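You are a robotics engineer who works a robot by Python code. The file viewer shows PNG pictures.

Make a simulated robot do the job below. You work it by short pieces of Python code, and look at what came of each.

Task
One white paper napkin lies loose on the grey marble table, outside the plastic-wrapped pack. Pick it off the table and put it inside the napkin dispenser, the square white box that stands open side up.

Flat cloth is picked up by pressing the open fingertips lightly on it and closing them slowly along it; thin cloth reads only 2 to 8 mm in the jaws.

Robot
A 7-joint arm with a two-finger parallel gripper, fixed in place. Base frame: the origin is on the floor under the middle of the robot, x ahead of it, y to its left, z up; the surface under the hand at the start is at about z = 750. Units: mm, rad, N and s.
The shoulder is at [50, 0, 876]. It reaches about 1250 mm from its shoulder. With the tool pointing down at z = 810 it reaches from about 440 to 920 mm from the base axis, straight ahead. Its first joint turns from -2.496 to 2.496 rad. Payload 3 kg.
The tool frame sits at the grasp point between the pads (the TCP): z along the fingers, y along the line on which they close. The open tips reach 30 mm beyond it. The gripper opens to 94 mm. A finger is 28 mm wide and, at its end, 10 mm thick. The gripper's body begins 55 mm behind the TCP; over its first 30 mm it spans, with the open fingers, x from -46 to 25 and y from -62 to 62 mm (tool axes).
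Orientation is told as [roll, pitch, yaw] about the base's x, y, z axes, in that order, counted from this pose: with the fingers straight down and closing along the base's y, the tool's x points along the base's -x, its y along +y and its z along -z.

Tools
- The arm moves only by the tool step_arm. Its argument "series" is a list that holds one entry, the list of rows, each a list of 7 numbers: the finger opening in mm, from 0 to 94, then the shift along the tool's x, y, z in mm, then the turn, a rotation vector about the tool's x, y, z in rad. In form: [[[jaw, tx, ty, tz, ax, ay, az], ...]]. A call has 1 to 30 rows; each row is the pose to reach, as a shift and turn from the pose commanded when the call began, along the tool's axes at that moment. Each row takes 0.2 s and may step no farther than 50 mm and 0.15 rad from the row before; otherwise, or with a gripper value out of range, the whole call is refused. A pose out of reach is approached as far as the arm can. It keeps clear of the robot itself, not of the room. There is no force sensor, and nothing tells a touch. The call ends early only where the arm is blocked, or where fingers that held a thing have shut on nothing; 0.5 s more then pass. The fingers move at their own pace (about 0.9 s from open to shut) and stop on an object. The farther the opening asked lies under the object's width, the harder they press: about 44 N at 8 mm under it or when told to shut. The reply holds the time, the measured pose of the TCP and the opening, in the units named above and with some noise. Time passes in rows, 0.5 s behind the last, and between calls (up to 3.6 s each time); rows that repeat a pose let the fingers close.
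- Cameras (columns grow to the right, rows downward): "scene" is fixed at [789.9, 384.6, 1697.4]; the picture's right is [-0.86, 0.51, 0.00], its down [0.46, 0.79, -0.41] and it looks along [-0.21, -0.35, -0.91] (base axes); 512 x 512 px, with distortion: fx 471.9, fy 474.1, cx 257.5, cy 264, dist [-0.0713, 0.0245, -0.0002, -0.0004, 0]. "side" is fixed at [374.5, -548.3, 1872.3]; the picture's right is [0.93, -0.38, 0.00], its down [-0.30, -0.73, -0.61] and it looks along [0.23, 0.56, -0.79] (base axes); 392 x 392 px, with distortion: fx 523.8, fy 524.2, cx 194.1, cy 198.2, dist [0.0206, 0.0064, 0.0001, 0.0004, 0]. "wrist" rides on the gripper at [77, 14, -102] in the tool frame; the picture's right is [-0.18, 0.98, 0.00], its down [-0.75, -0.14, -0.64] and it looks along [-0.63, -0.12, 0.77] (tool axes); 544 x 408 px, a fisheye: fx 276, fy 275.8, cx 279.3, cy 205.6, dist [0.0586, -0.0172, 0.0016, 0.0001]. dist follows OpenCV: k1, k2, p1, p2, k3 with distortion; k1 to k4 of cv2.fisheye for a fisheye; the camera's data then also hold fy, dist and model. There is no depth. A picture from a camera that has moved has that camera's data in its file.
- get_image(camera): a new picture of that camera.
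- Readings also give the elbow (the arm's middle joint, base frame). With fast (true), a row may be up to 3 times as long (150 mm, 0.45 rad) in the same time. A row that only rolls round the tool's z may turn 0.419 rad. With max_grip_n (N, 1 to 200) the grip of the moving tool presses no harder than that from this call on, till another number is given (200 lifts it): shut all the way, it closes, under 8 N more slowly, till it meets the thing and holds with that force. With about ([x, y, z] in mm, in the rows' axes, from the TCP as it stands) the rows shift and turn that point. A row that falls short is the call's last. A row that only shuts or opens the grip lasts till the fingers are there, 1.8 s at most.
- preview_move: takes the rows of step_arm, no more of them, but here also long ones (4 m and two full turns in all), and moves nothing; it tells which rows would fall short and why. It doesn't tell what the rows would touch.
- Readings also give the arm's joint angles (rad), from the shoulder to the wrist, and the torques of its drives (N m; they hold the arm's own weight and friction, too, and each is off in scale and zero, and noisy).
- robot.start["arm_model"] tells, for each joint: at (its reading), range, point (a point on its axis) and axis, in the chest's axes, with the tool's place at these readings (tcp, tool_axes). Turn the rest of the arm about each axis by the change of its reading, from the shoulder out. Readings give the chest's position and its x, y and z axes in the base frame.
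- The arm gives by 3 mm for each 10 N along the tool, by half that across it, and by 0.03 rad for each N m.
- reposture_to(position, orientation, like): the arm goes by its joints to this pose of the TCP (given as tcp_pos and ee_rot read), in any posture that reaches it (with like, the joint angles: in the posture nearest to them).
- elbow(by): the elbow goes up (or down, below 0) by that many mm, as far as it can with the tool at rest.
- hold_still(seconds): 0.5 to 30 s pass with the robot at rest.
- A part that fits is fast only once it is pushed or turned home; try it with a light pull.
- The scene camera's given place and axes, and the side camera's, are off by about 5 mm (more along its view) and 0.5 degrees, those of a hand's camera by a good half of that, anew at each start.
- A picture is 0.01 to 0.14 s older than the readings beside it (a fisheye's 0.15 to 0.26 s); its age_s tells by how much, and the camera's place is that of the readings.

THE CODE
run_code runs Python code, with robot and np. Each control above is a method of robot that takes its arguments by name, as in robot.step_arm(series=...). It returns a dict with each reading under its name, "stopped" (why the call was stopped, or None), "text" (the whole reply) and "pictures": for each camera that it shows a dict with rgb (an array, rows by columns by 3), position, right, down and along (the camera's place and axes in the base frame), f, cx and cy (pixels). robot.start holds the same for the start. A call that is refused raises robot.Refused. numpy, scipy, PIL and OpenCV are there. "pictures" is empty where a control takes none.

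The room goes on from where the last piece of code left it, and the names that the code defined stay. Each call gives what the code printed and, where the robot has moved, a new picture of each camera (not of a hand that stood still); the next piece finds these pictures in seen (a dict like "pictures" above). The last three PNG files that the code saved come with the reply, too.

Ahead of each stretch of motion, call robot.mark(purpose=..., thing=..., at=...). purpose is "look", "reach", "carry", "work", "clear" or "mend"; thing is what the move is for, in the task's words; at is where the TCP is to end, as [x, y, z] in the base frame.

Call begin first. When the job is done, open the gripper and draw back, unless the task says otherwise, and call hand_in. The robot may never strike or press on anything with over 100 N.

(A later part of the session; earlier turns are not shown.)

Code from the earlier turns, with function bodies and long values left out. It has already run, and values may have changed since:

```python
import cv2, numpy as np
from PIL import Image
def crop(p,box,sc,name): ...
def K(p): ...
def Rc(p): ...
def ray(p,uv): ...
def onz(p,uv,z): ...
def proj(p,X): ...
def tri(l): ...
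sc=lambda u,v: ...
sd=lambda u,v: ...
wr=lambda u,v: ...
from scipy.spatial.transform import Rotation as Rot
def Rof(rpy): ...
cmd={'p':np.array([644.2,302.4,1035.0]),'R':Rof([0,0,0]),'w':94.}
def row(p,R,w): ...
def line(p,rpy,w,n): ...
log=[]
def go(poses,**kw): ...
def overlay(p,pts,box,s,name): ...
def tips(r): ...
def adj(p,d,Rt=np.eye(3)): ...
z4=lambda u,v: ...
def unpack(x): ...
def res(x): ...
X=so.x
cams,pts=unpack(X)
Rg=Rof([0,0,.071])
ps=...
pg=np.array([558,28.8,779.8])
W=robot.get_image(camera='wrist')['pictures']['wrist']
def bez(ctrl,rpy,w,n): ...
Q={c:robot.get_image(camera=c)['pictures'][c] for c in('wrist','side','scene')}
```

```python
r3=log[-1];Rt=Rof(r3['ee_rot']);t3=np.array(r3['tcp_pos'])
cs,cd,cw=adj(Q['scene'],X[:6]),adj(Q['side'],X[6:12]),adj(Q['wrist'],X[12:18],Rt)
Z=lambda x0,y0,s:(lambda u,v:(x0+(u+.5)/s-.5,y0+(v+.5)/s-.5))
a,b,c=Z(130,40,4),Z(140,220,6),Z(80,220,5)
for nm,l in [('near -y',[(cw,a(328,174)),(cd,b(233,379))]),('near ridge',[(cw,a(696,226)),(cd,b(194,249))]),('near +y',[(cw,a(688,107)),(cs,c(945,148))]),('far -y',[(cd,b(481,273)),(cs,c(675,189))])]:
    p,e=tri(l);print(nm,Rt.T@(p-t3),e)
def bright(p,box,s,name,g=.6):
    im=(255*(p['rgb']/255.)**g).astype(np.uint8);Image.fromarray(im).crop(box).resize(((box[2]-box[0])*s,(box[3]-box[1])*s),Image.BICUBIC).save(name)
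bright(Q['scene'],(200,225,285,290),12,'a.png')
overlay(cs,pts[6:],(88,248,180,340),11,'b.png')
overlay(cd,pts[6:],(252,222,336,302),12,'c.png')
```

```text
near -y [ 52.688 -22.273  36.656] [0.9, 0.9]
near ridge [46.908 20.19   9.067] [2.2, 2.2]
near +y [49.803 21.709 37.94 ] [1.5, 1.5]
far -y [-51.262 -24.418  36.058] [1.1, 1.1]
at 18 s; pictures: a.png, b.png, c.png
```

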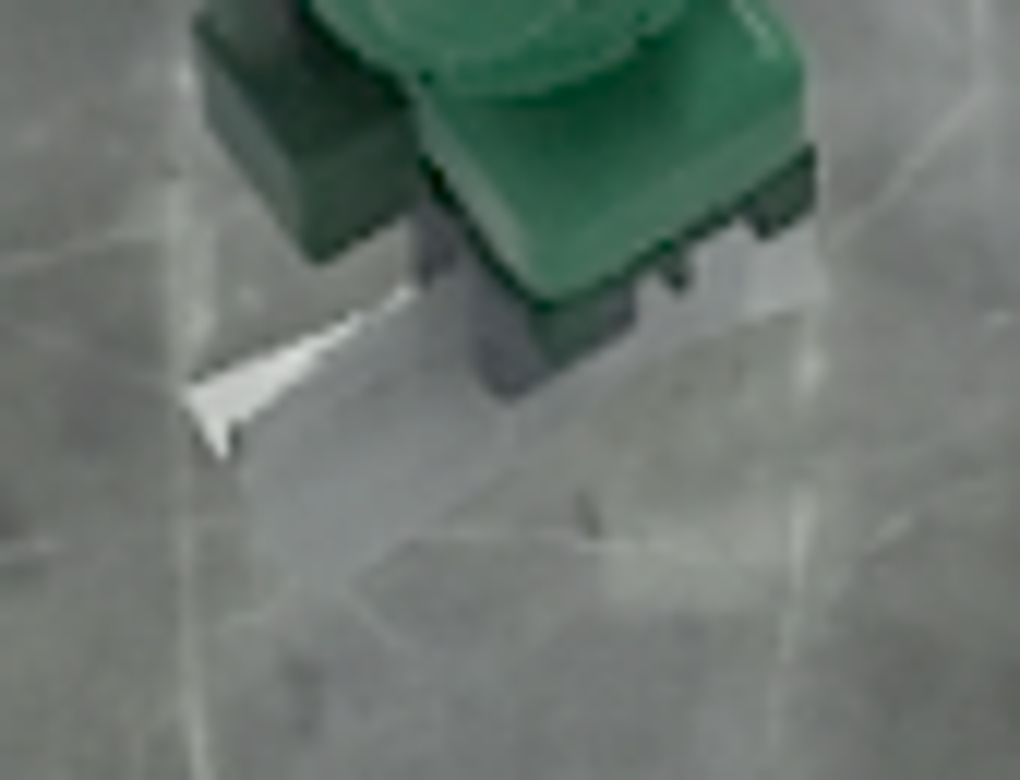

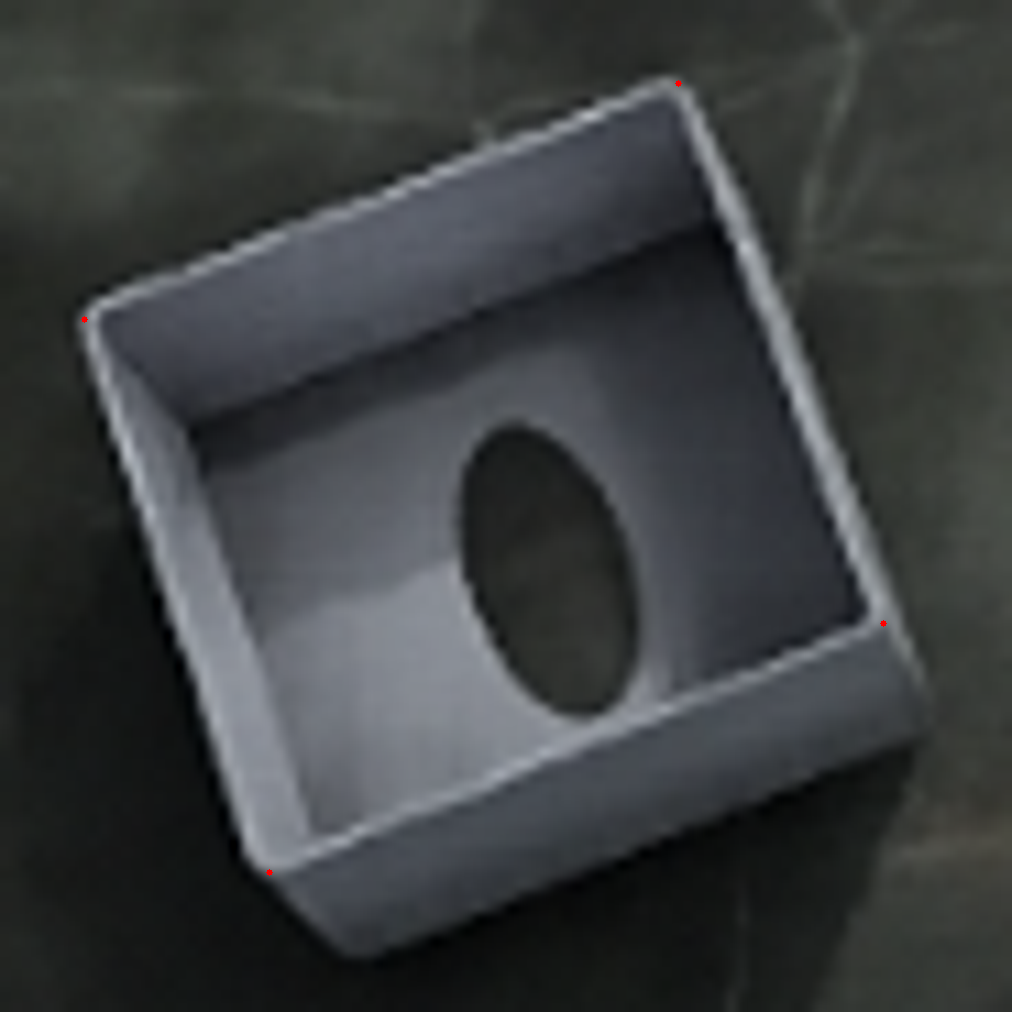

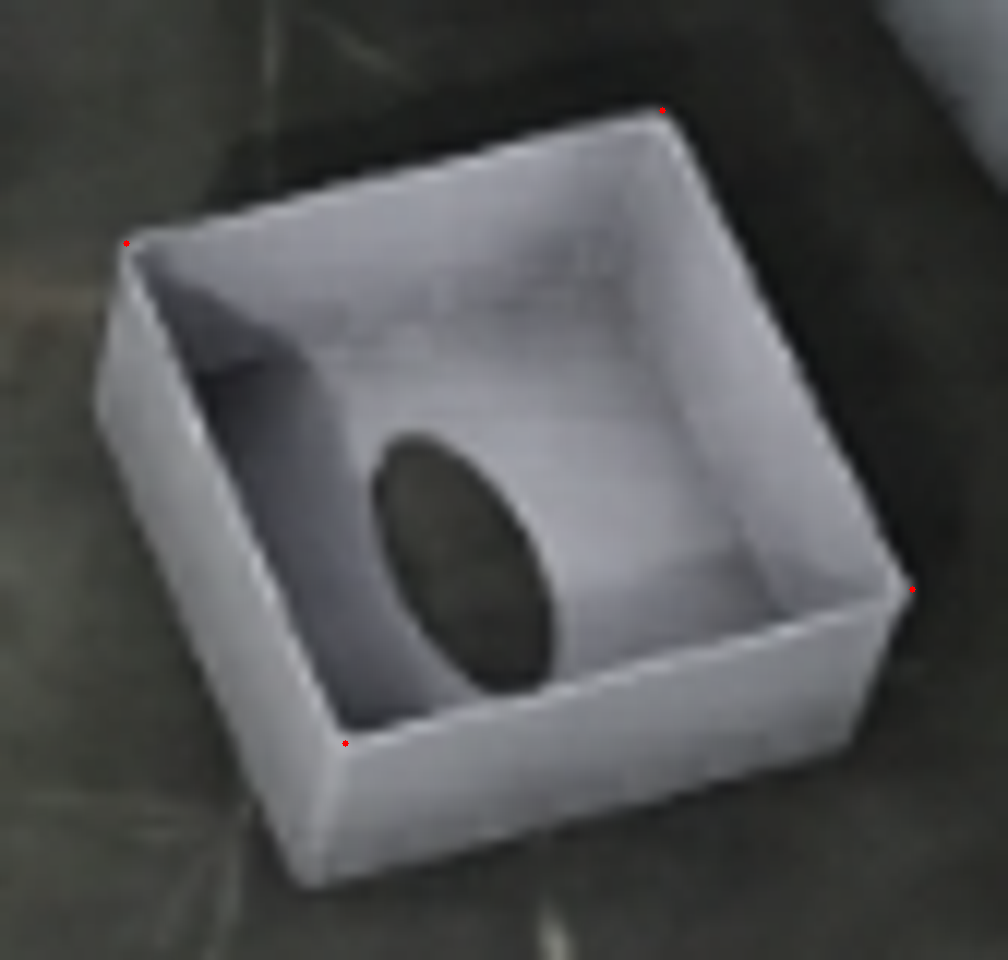

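```python
robot.mark(purpose='carry',thing='white paper napkin',at=[846,-36,790])
r=go(bez([[740,-12,888],[835,-34,890],[846,-36,860]],[0,0,-.106],0,10))
Q={c:robot.get_image(camera=c)['pictures'][c] for c in('wrist','side','scene')}
Rt=Rof(r['ee_rot']);t3=np.array(r['tcp_pos'])
cs,cd,cw=adj(Q['scene'],X[:6]),adj(Q['side'],X[6:12]),adj(Q['wrist'],X[12:18],Rt)
rim=[pts[6+i]*(1-s)+pts[6+(i+1)%4]*s for i in range(4) for s in np.linspace(0,1,5)[:-1]]
overlay(cw,rim,(130,30,420,270),4,'a.png')
crop(Q['side'],(245,205,345,305),10,'b.png')
bright(Q['scene'],(80,240,185,345),10,'c.png',.8)
```

```text
cmd [846. -36. 860.] 0.0
t: 20.8
tcp_pos: [845.2, -36.4, 859.3]
ee_rot: [0.0, 0.004, -0.101]
width: 6.3
joint angles: [-0.138, 0.386, 0.133, 0.159, -0.108, 0.449, 0.023]
joint torques: [-1.28, -27.48, -2.46, -5.72, -0.18, 0.09, 0.09]
elbow: [600.3, -19.4, 1213.0]
joints allow a turn about the tool's z of: [3.142, -3.316]
chest position: [-0.2, 0.6, 962.8]
chest axes: [[1.0, -0.0002, -0.0001], [0.0002, 1.0, 0.0], [0.0001, 0.0, 1.0]]
at 21 s; pictures: scene, wrist, side, a.png, b.png, c.png
```

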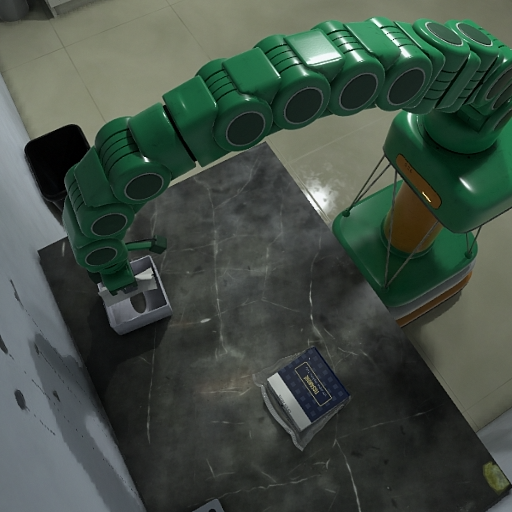

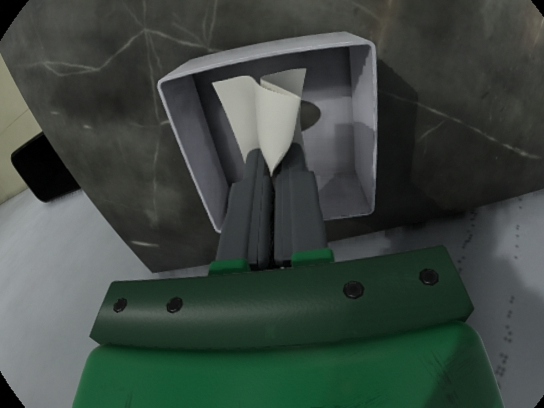

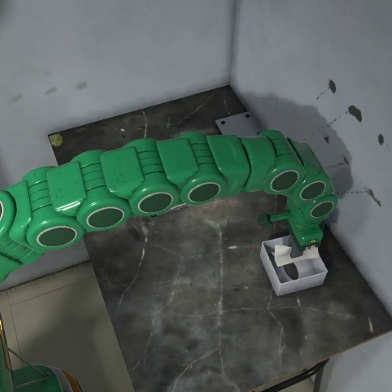

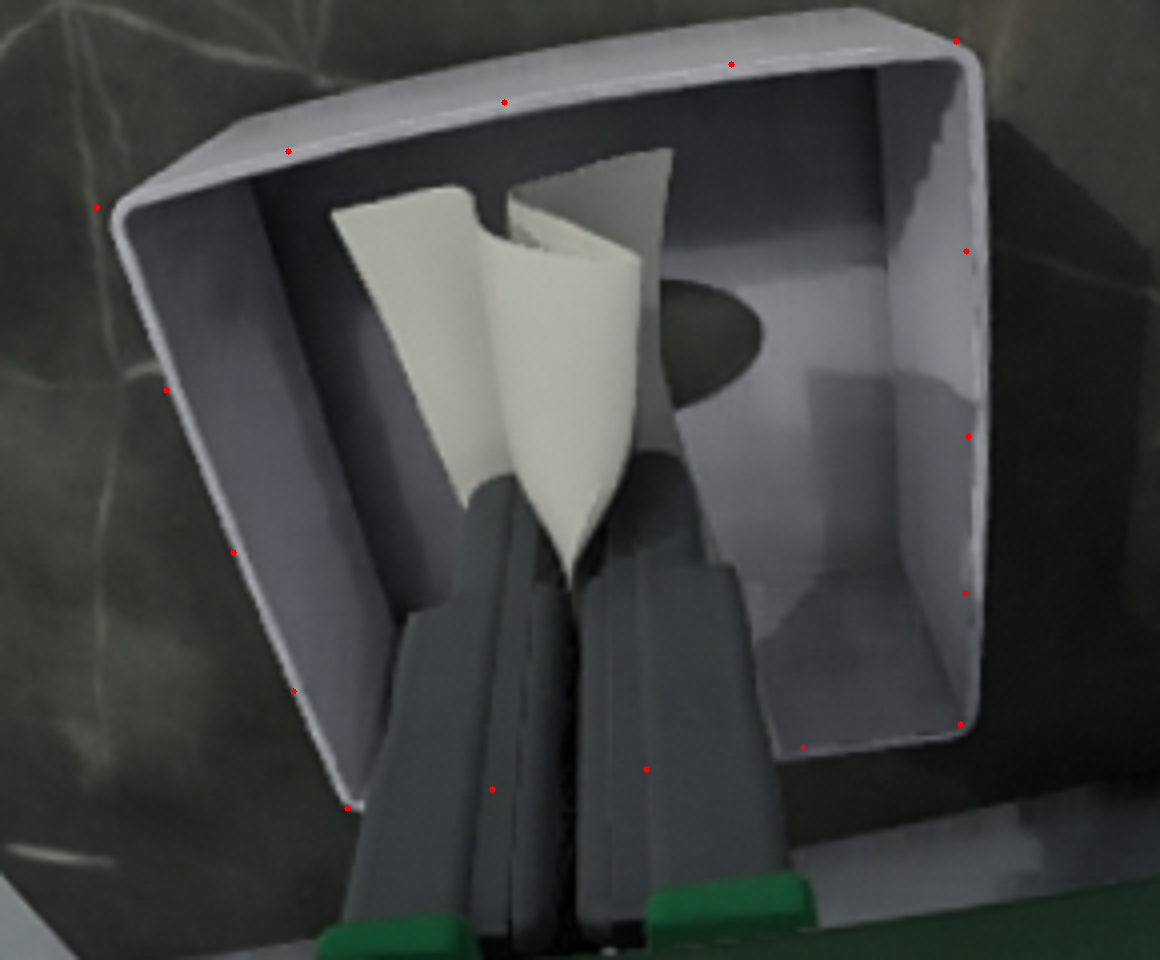

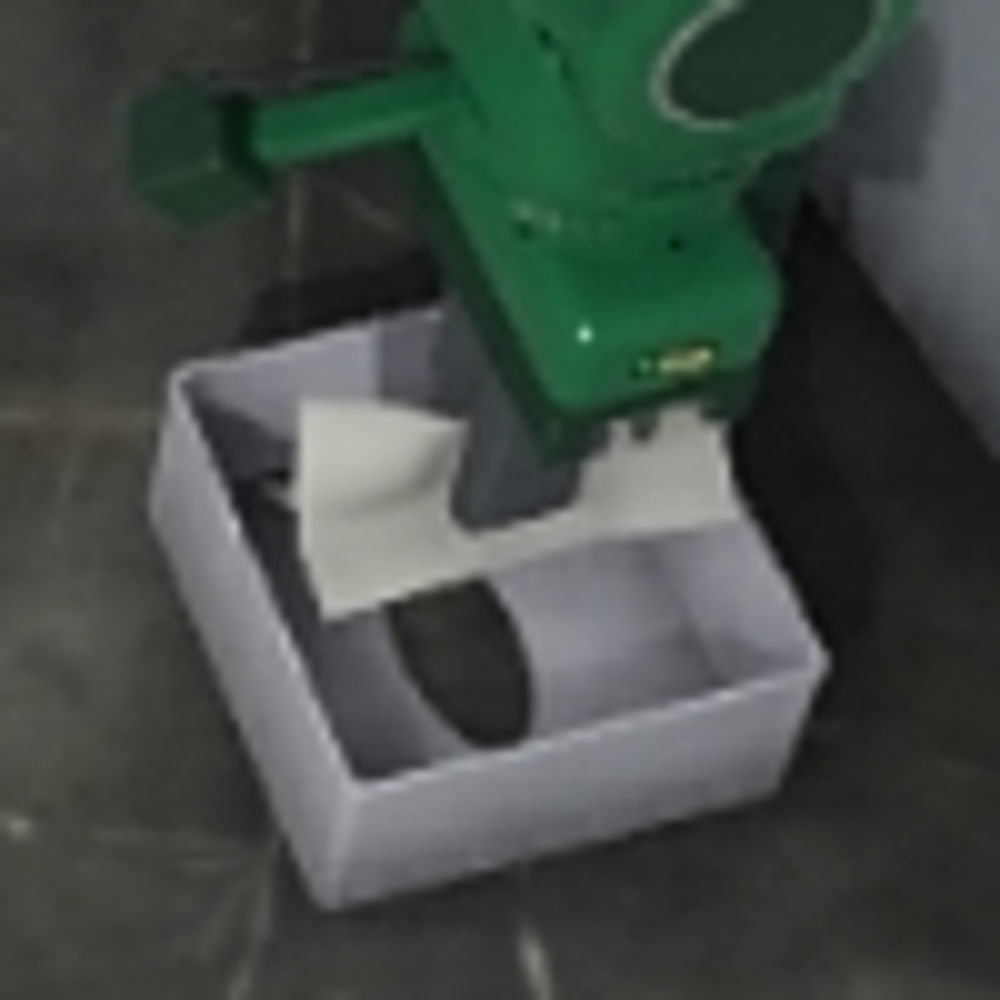

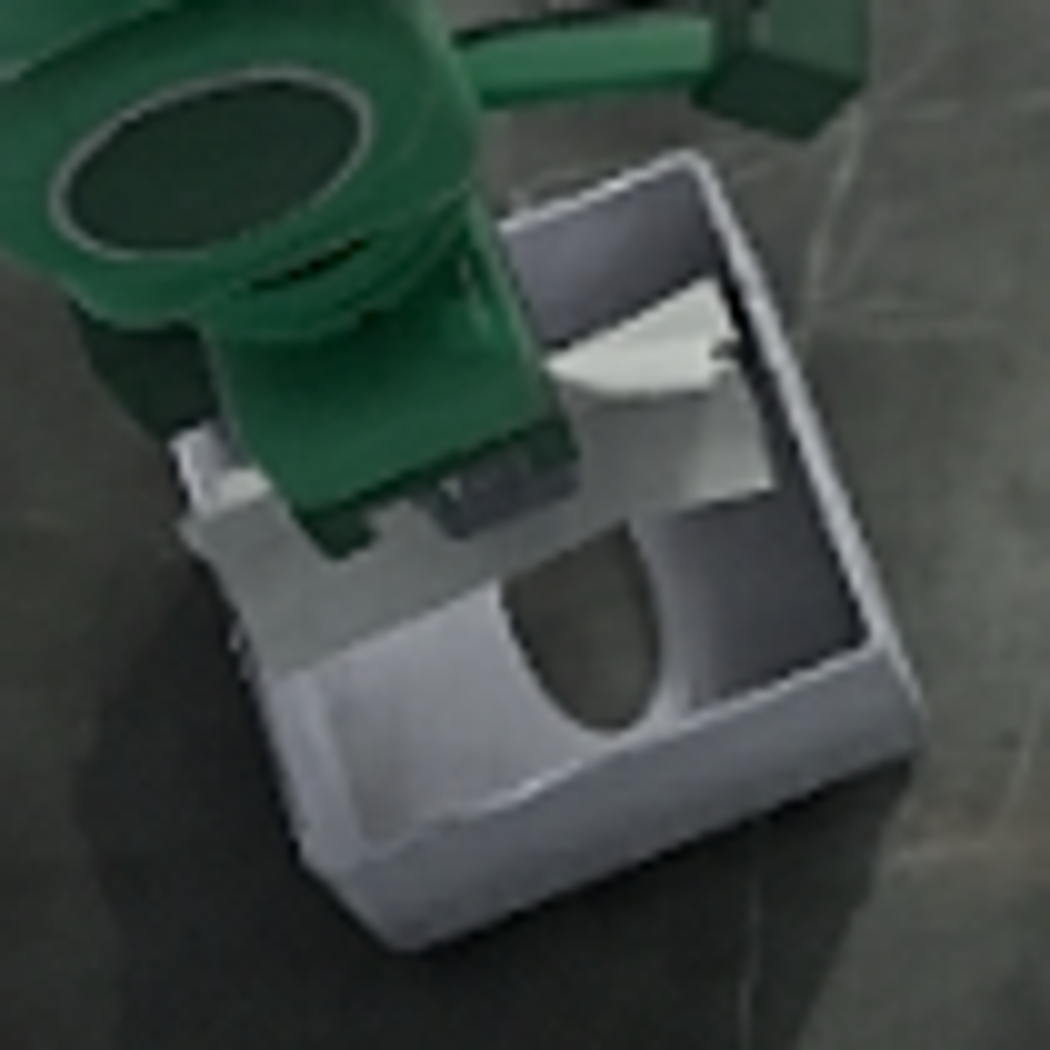

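```python
a,b,c=Z(130,30,4),Z(245,205,10),Z(80,240,10)
for nm,l in [('near -y',[(cw,a(331,213)),(cd,b(324,620)),(cs,c(714,275))]),('near ridge',[(cw,a(641,260)),(cd,b(301,400))]),('near +y',[(cw,a(673,148)),(cs,c(776,487))]),
 ('rim n-',[(cw,a(120,212)),(cd,b(352,788)),(cs,c(692,157))]),('rim n+',[(cw,a(968,57)),(cd,b(178,373)),(cs,c(877,648))]),('rim f+',[(cw,a(970,730)),(cs,c(322,873))]),('rim f-',[(cw,a(352,804)),(cd,b(822,662)),(cs,c(152,370))])]:
    p,e=tri(l);print(nm,Rt.T@(p-t3),e)
for uv in[(505,126),(730,84),(850,750)]:print(Rt.T@(onz(cw,a(*uv),812)-t3))
print('far',Rt.T@(onz(cd,b(745,518),822)-t3),Rt.T@(onz(cs,c(272,680),822)-t3),Rt.T@(onz(cs,c(178,522),850)-t3))
```

```text
near -y [ 53.066 -21.869  32.881] [1.9, 1.1, 1.2]
near ridge [48.849 15.468 -1.667] [0.4, 0.4]
near +y [49.144 21.075 42.578] [0.2, 0.2]
rim n- [ 57.553 -56.628  49.427] [1.9, 1.5, 1.7]
rim n+ [55.933 59.834 47.886] [1.3, 1.0, 0.4]
rim f+ [-58.887  59.449  45.13 ] [0.3, 0.3]
rim f- [-58.893 -57.512  48.072] [0.7, 1.3, 1.5]
[54.763  0.437 47.519]
[55.116 29.613 47.521]
[-61.036  37.718  47.056]
far [-52.098 -22.451  37.092] [-55.027  20.694  37.08 ] [-57.504  -5.104   9.07 ]
at 21 s; pictures: none, as the robot has not moved
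```

```python
robot.mark(purpose='carry',thing='white paper napkin',at=[846.5,-35,790])
r=go(bez([[846.6,-35,850],[846.5,-35,790]],[0,0,-.108],0,8))
Q={c:robot.get_image(camera=c)['pictures'][c] for c in('wrist','side','scene')}
bright(Q['wrist'],(100,30,450,300),3,'a.png',.8)
crop(Q['side'],(245,205,345,305),8,'b.png')
bright(Q['scene'],(80,240,185,345),8,'c.png',.8)
```

```text
cmd [846.5 -35.  790. ] 0.0
t: 23.8
tcp_pos: [845.6, -35.1, 788.8]
ee_rot: [0.002, -0.003, -0.111]
width: 6.3
joint angles: [-0.14, 0.41, 0.136, 0.175, -0.094, 0.401, 0.024]
joint torques: [-1.34, -27.43, -1.61, -5.77, -0.12, 0.03, -0.03]
elbow: [614.1, -15.0, 1167.1]
joints allow a turn about the tool's z of: [3.142, -3.316]
chest position: [-0.2, 0.6, 962.8]
chest axes: [[1.0, -0.0002, -0.0001], [0.0002, 1.0, 0.0], [0.0001, 0.0, 1.0]]
at 24 s; pictures: scene, wrist, side, a.png, b.png, c.png
```

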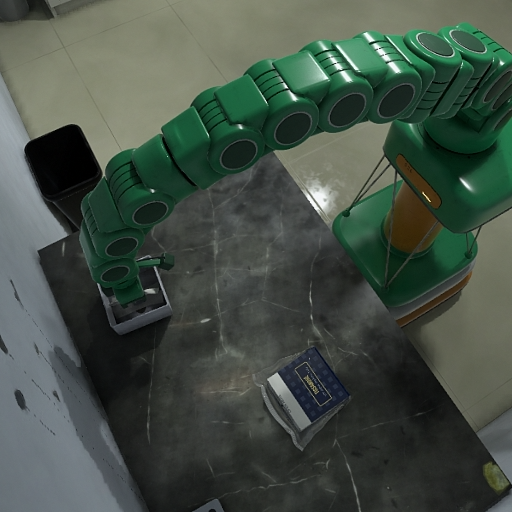

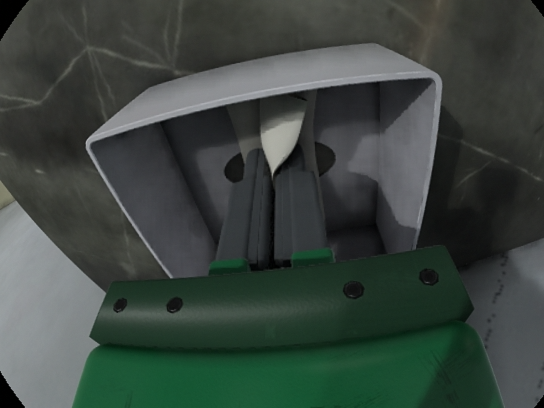

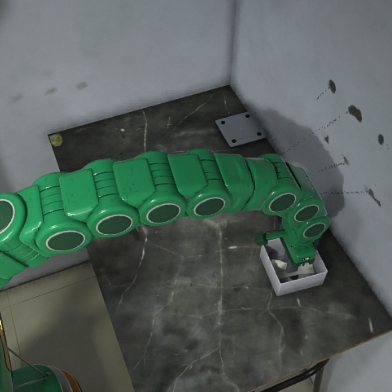

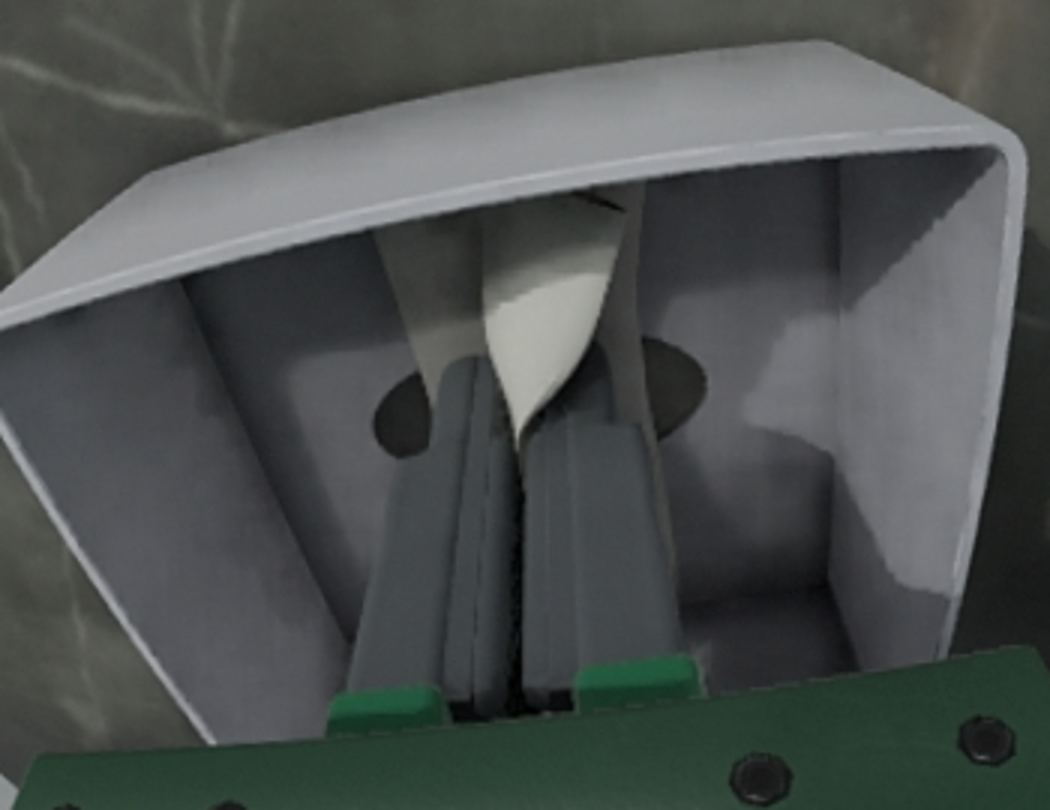

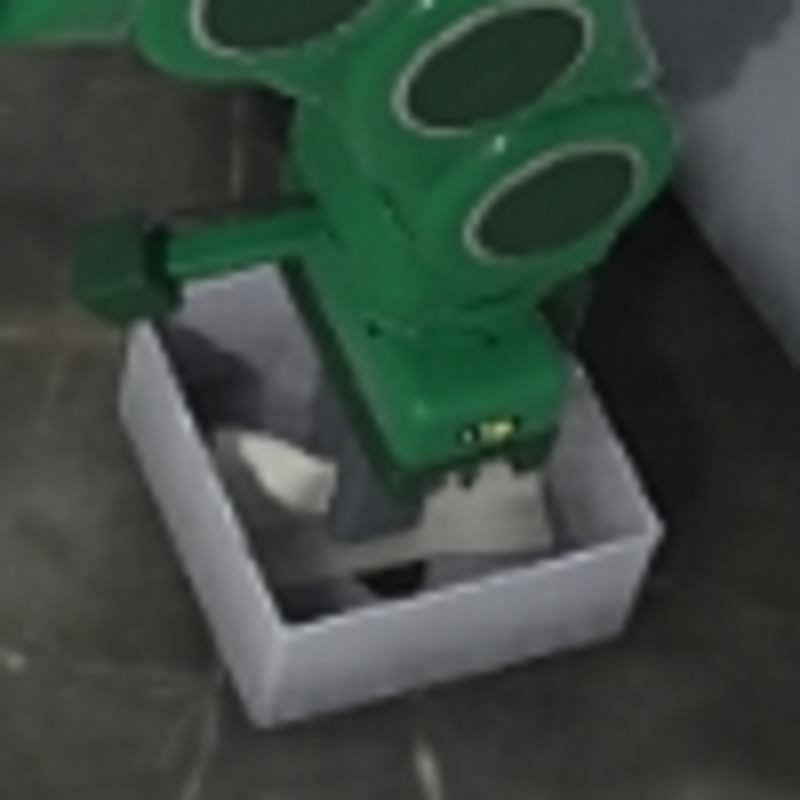

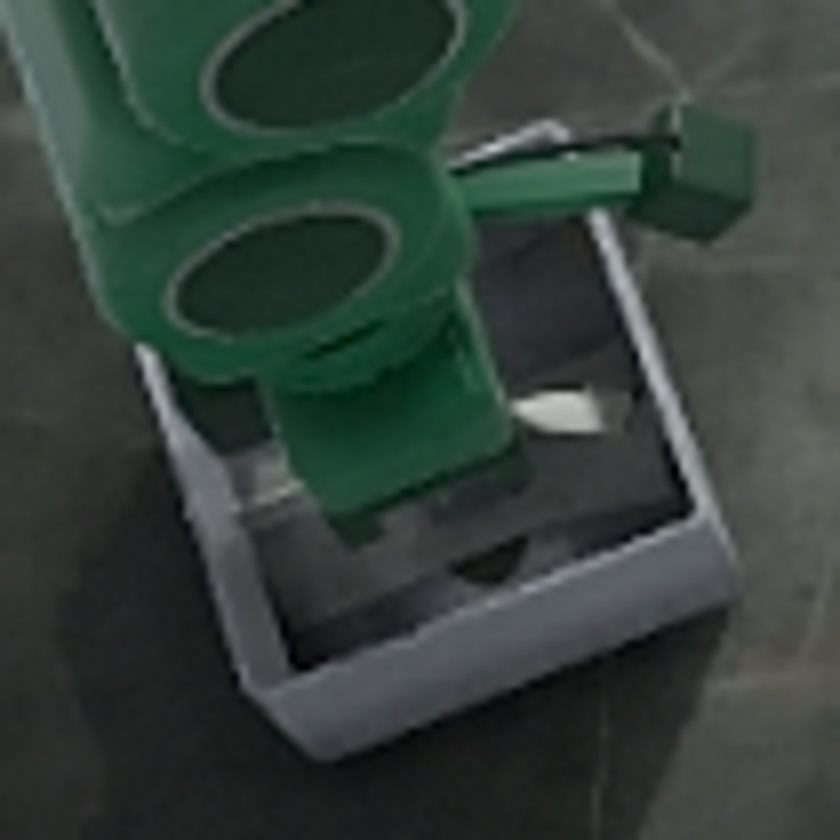

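```python
robot.mark(purpose='clear',thing='white paper napkin',at=[815,-32,935])
p0,Rr=cmd['p'].copy(),cmd['R']
ps=[(p0,Rr,w) for w in(16,30,44,58)]+[(p0+np.array(d),Rr,w) for d,w in[([0,0,2],58),([0,0,10],58),([0,0,26],58),([0,0,50],58),([-2,0,78],58),([-10,1,106],70),([-21,2,128],84),([-28,3,140],94),([-31.5,3,145],94)]]
r=go(ps)
Q={c:robot.get_image(camera=c)['pictures'][c] for c in('wrist','side','scene')}
bright(Q['wrist'],(150,30,400,230),4,'a.png',.8)
cs,cd=adj(Q['scene'],X[:6]),adj(Q['side'],X[6:12])
overlay(cd,pts[6:],(245,205,345,305),8,'b.png')
overlay(cs,pts[6:],(80,240,185,345),8,'c.png')
```

```text
cmd [815. -32. 935.] 94
t: 28.5
tcp_pos: [813.5, -33.6, 935.6]
ee_rot: [0.001, -0.007, -0.113]
width: 93.8
joint angles: [-0.12, 0.325, 0.119, 0.197, -0.136, 0.452, 0.063]
joint torques: [-0.97, -26.62, -2.52, -3.84, -0.03, -0.71, -0.01]
elbow: [565.4, -19.2, 1286.4]
joints allow a turn about the tool's z of: [3.142, -2.967]
chest position: [-0.2, 0.6, 962.8]
chest axes: [[1.0, -0.0002, -0.0001], [0.0002, 1.0, 0.0], [0.0001, 0.0, 1.0]]
at 28 s; pictures: scene, wrist, side, a.png, b.png, c.png
```

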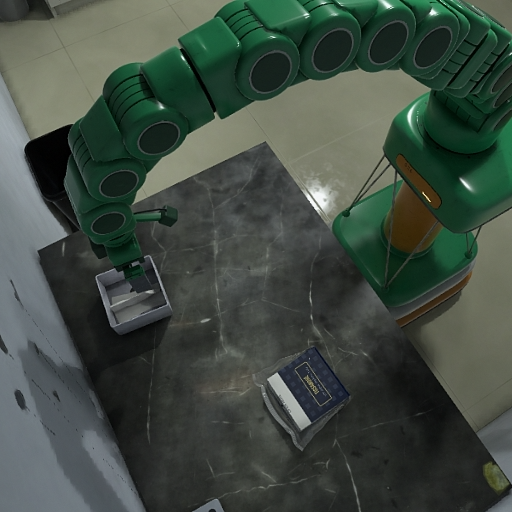

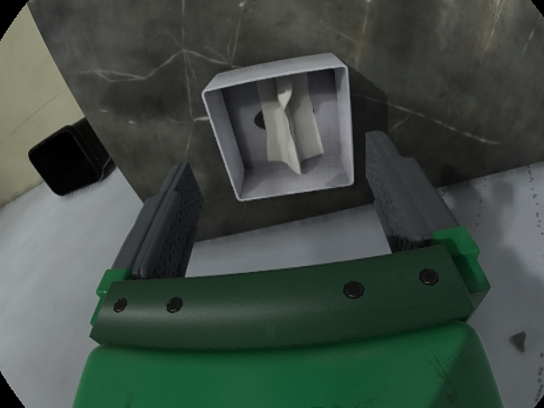

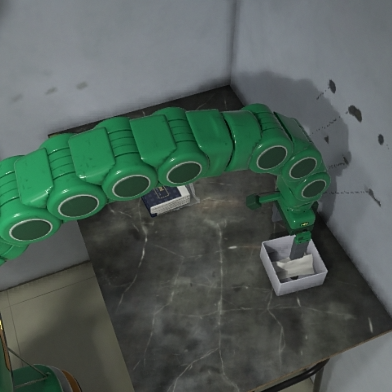

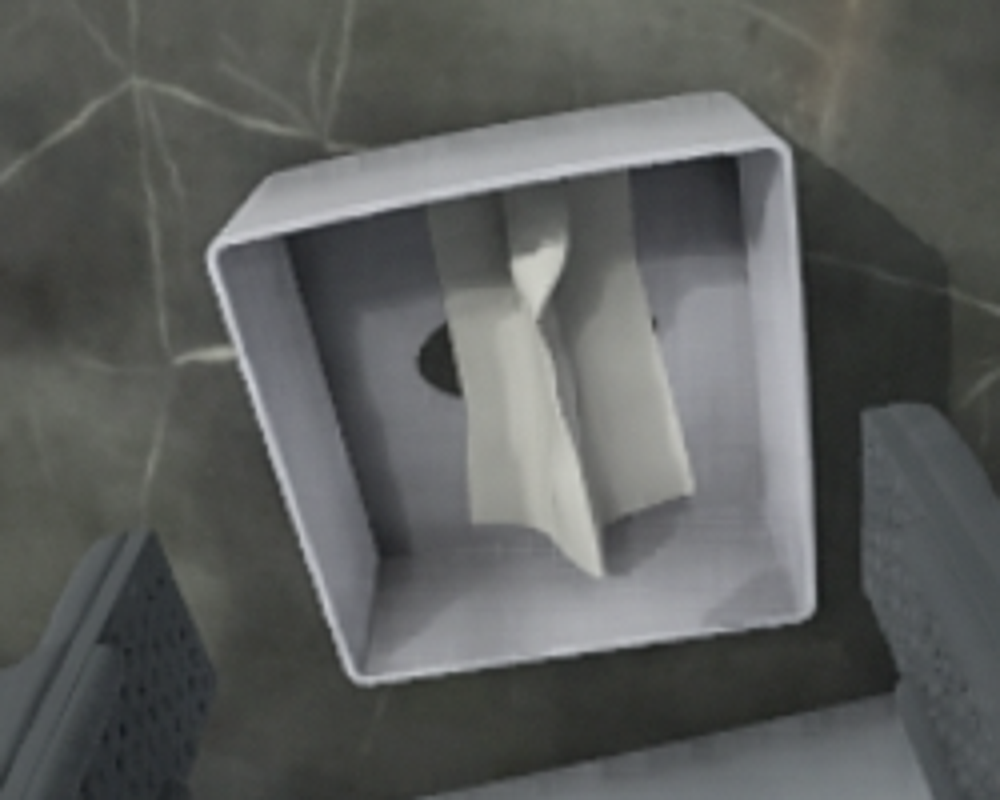

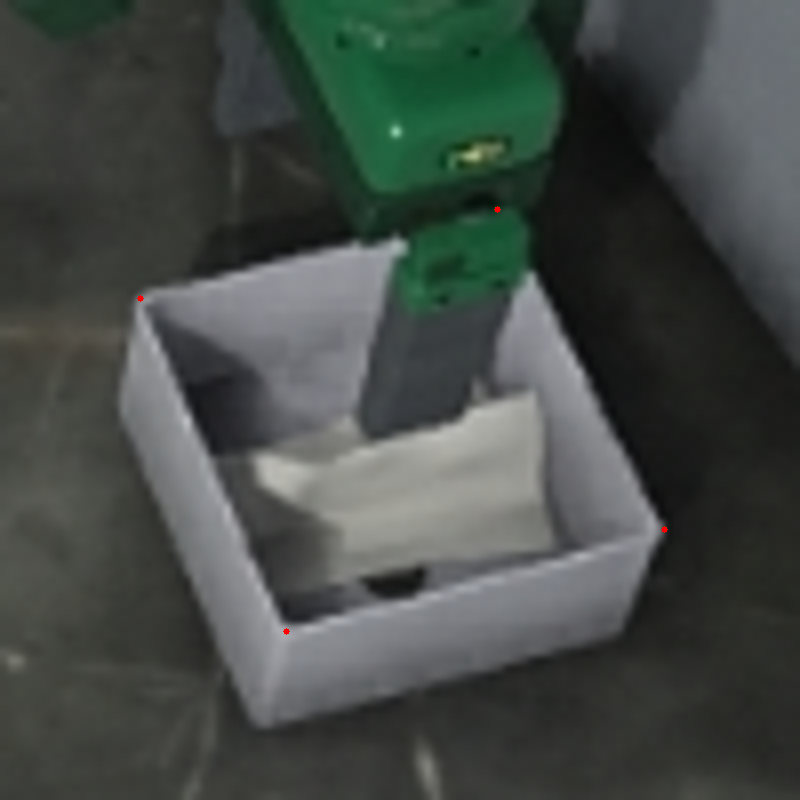

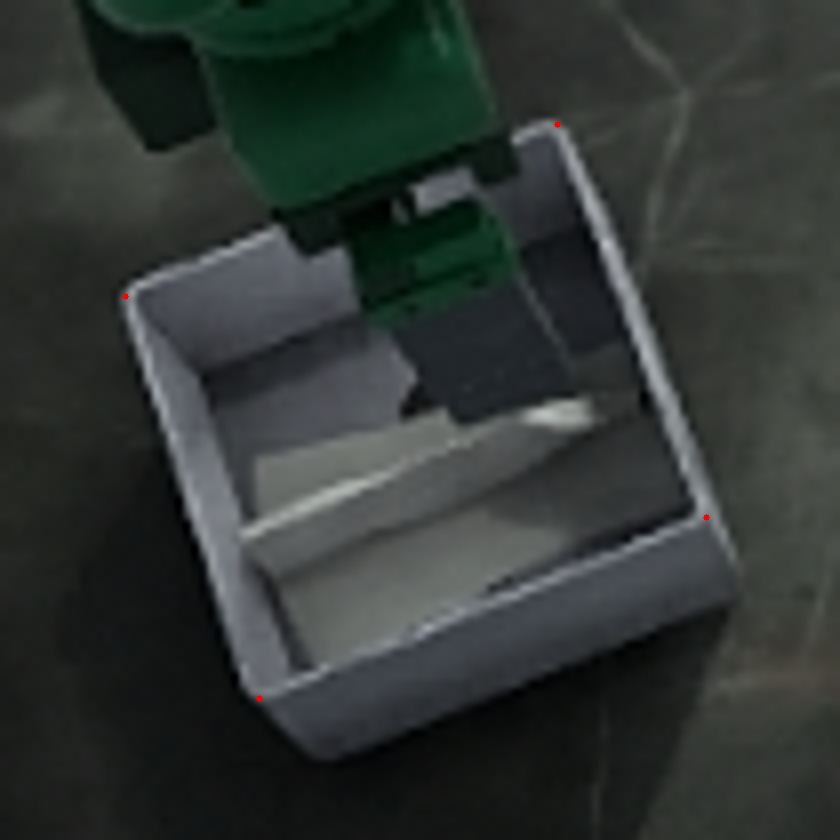

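Request:
hand_in()

```text
Handed in.
```

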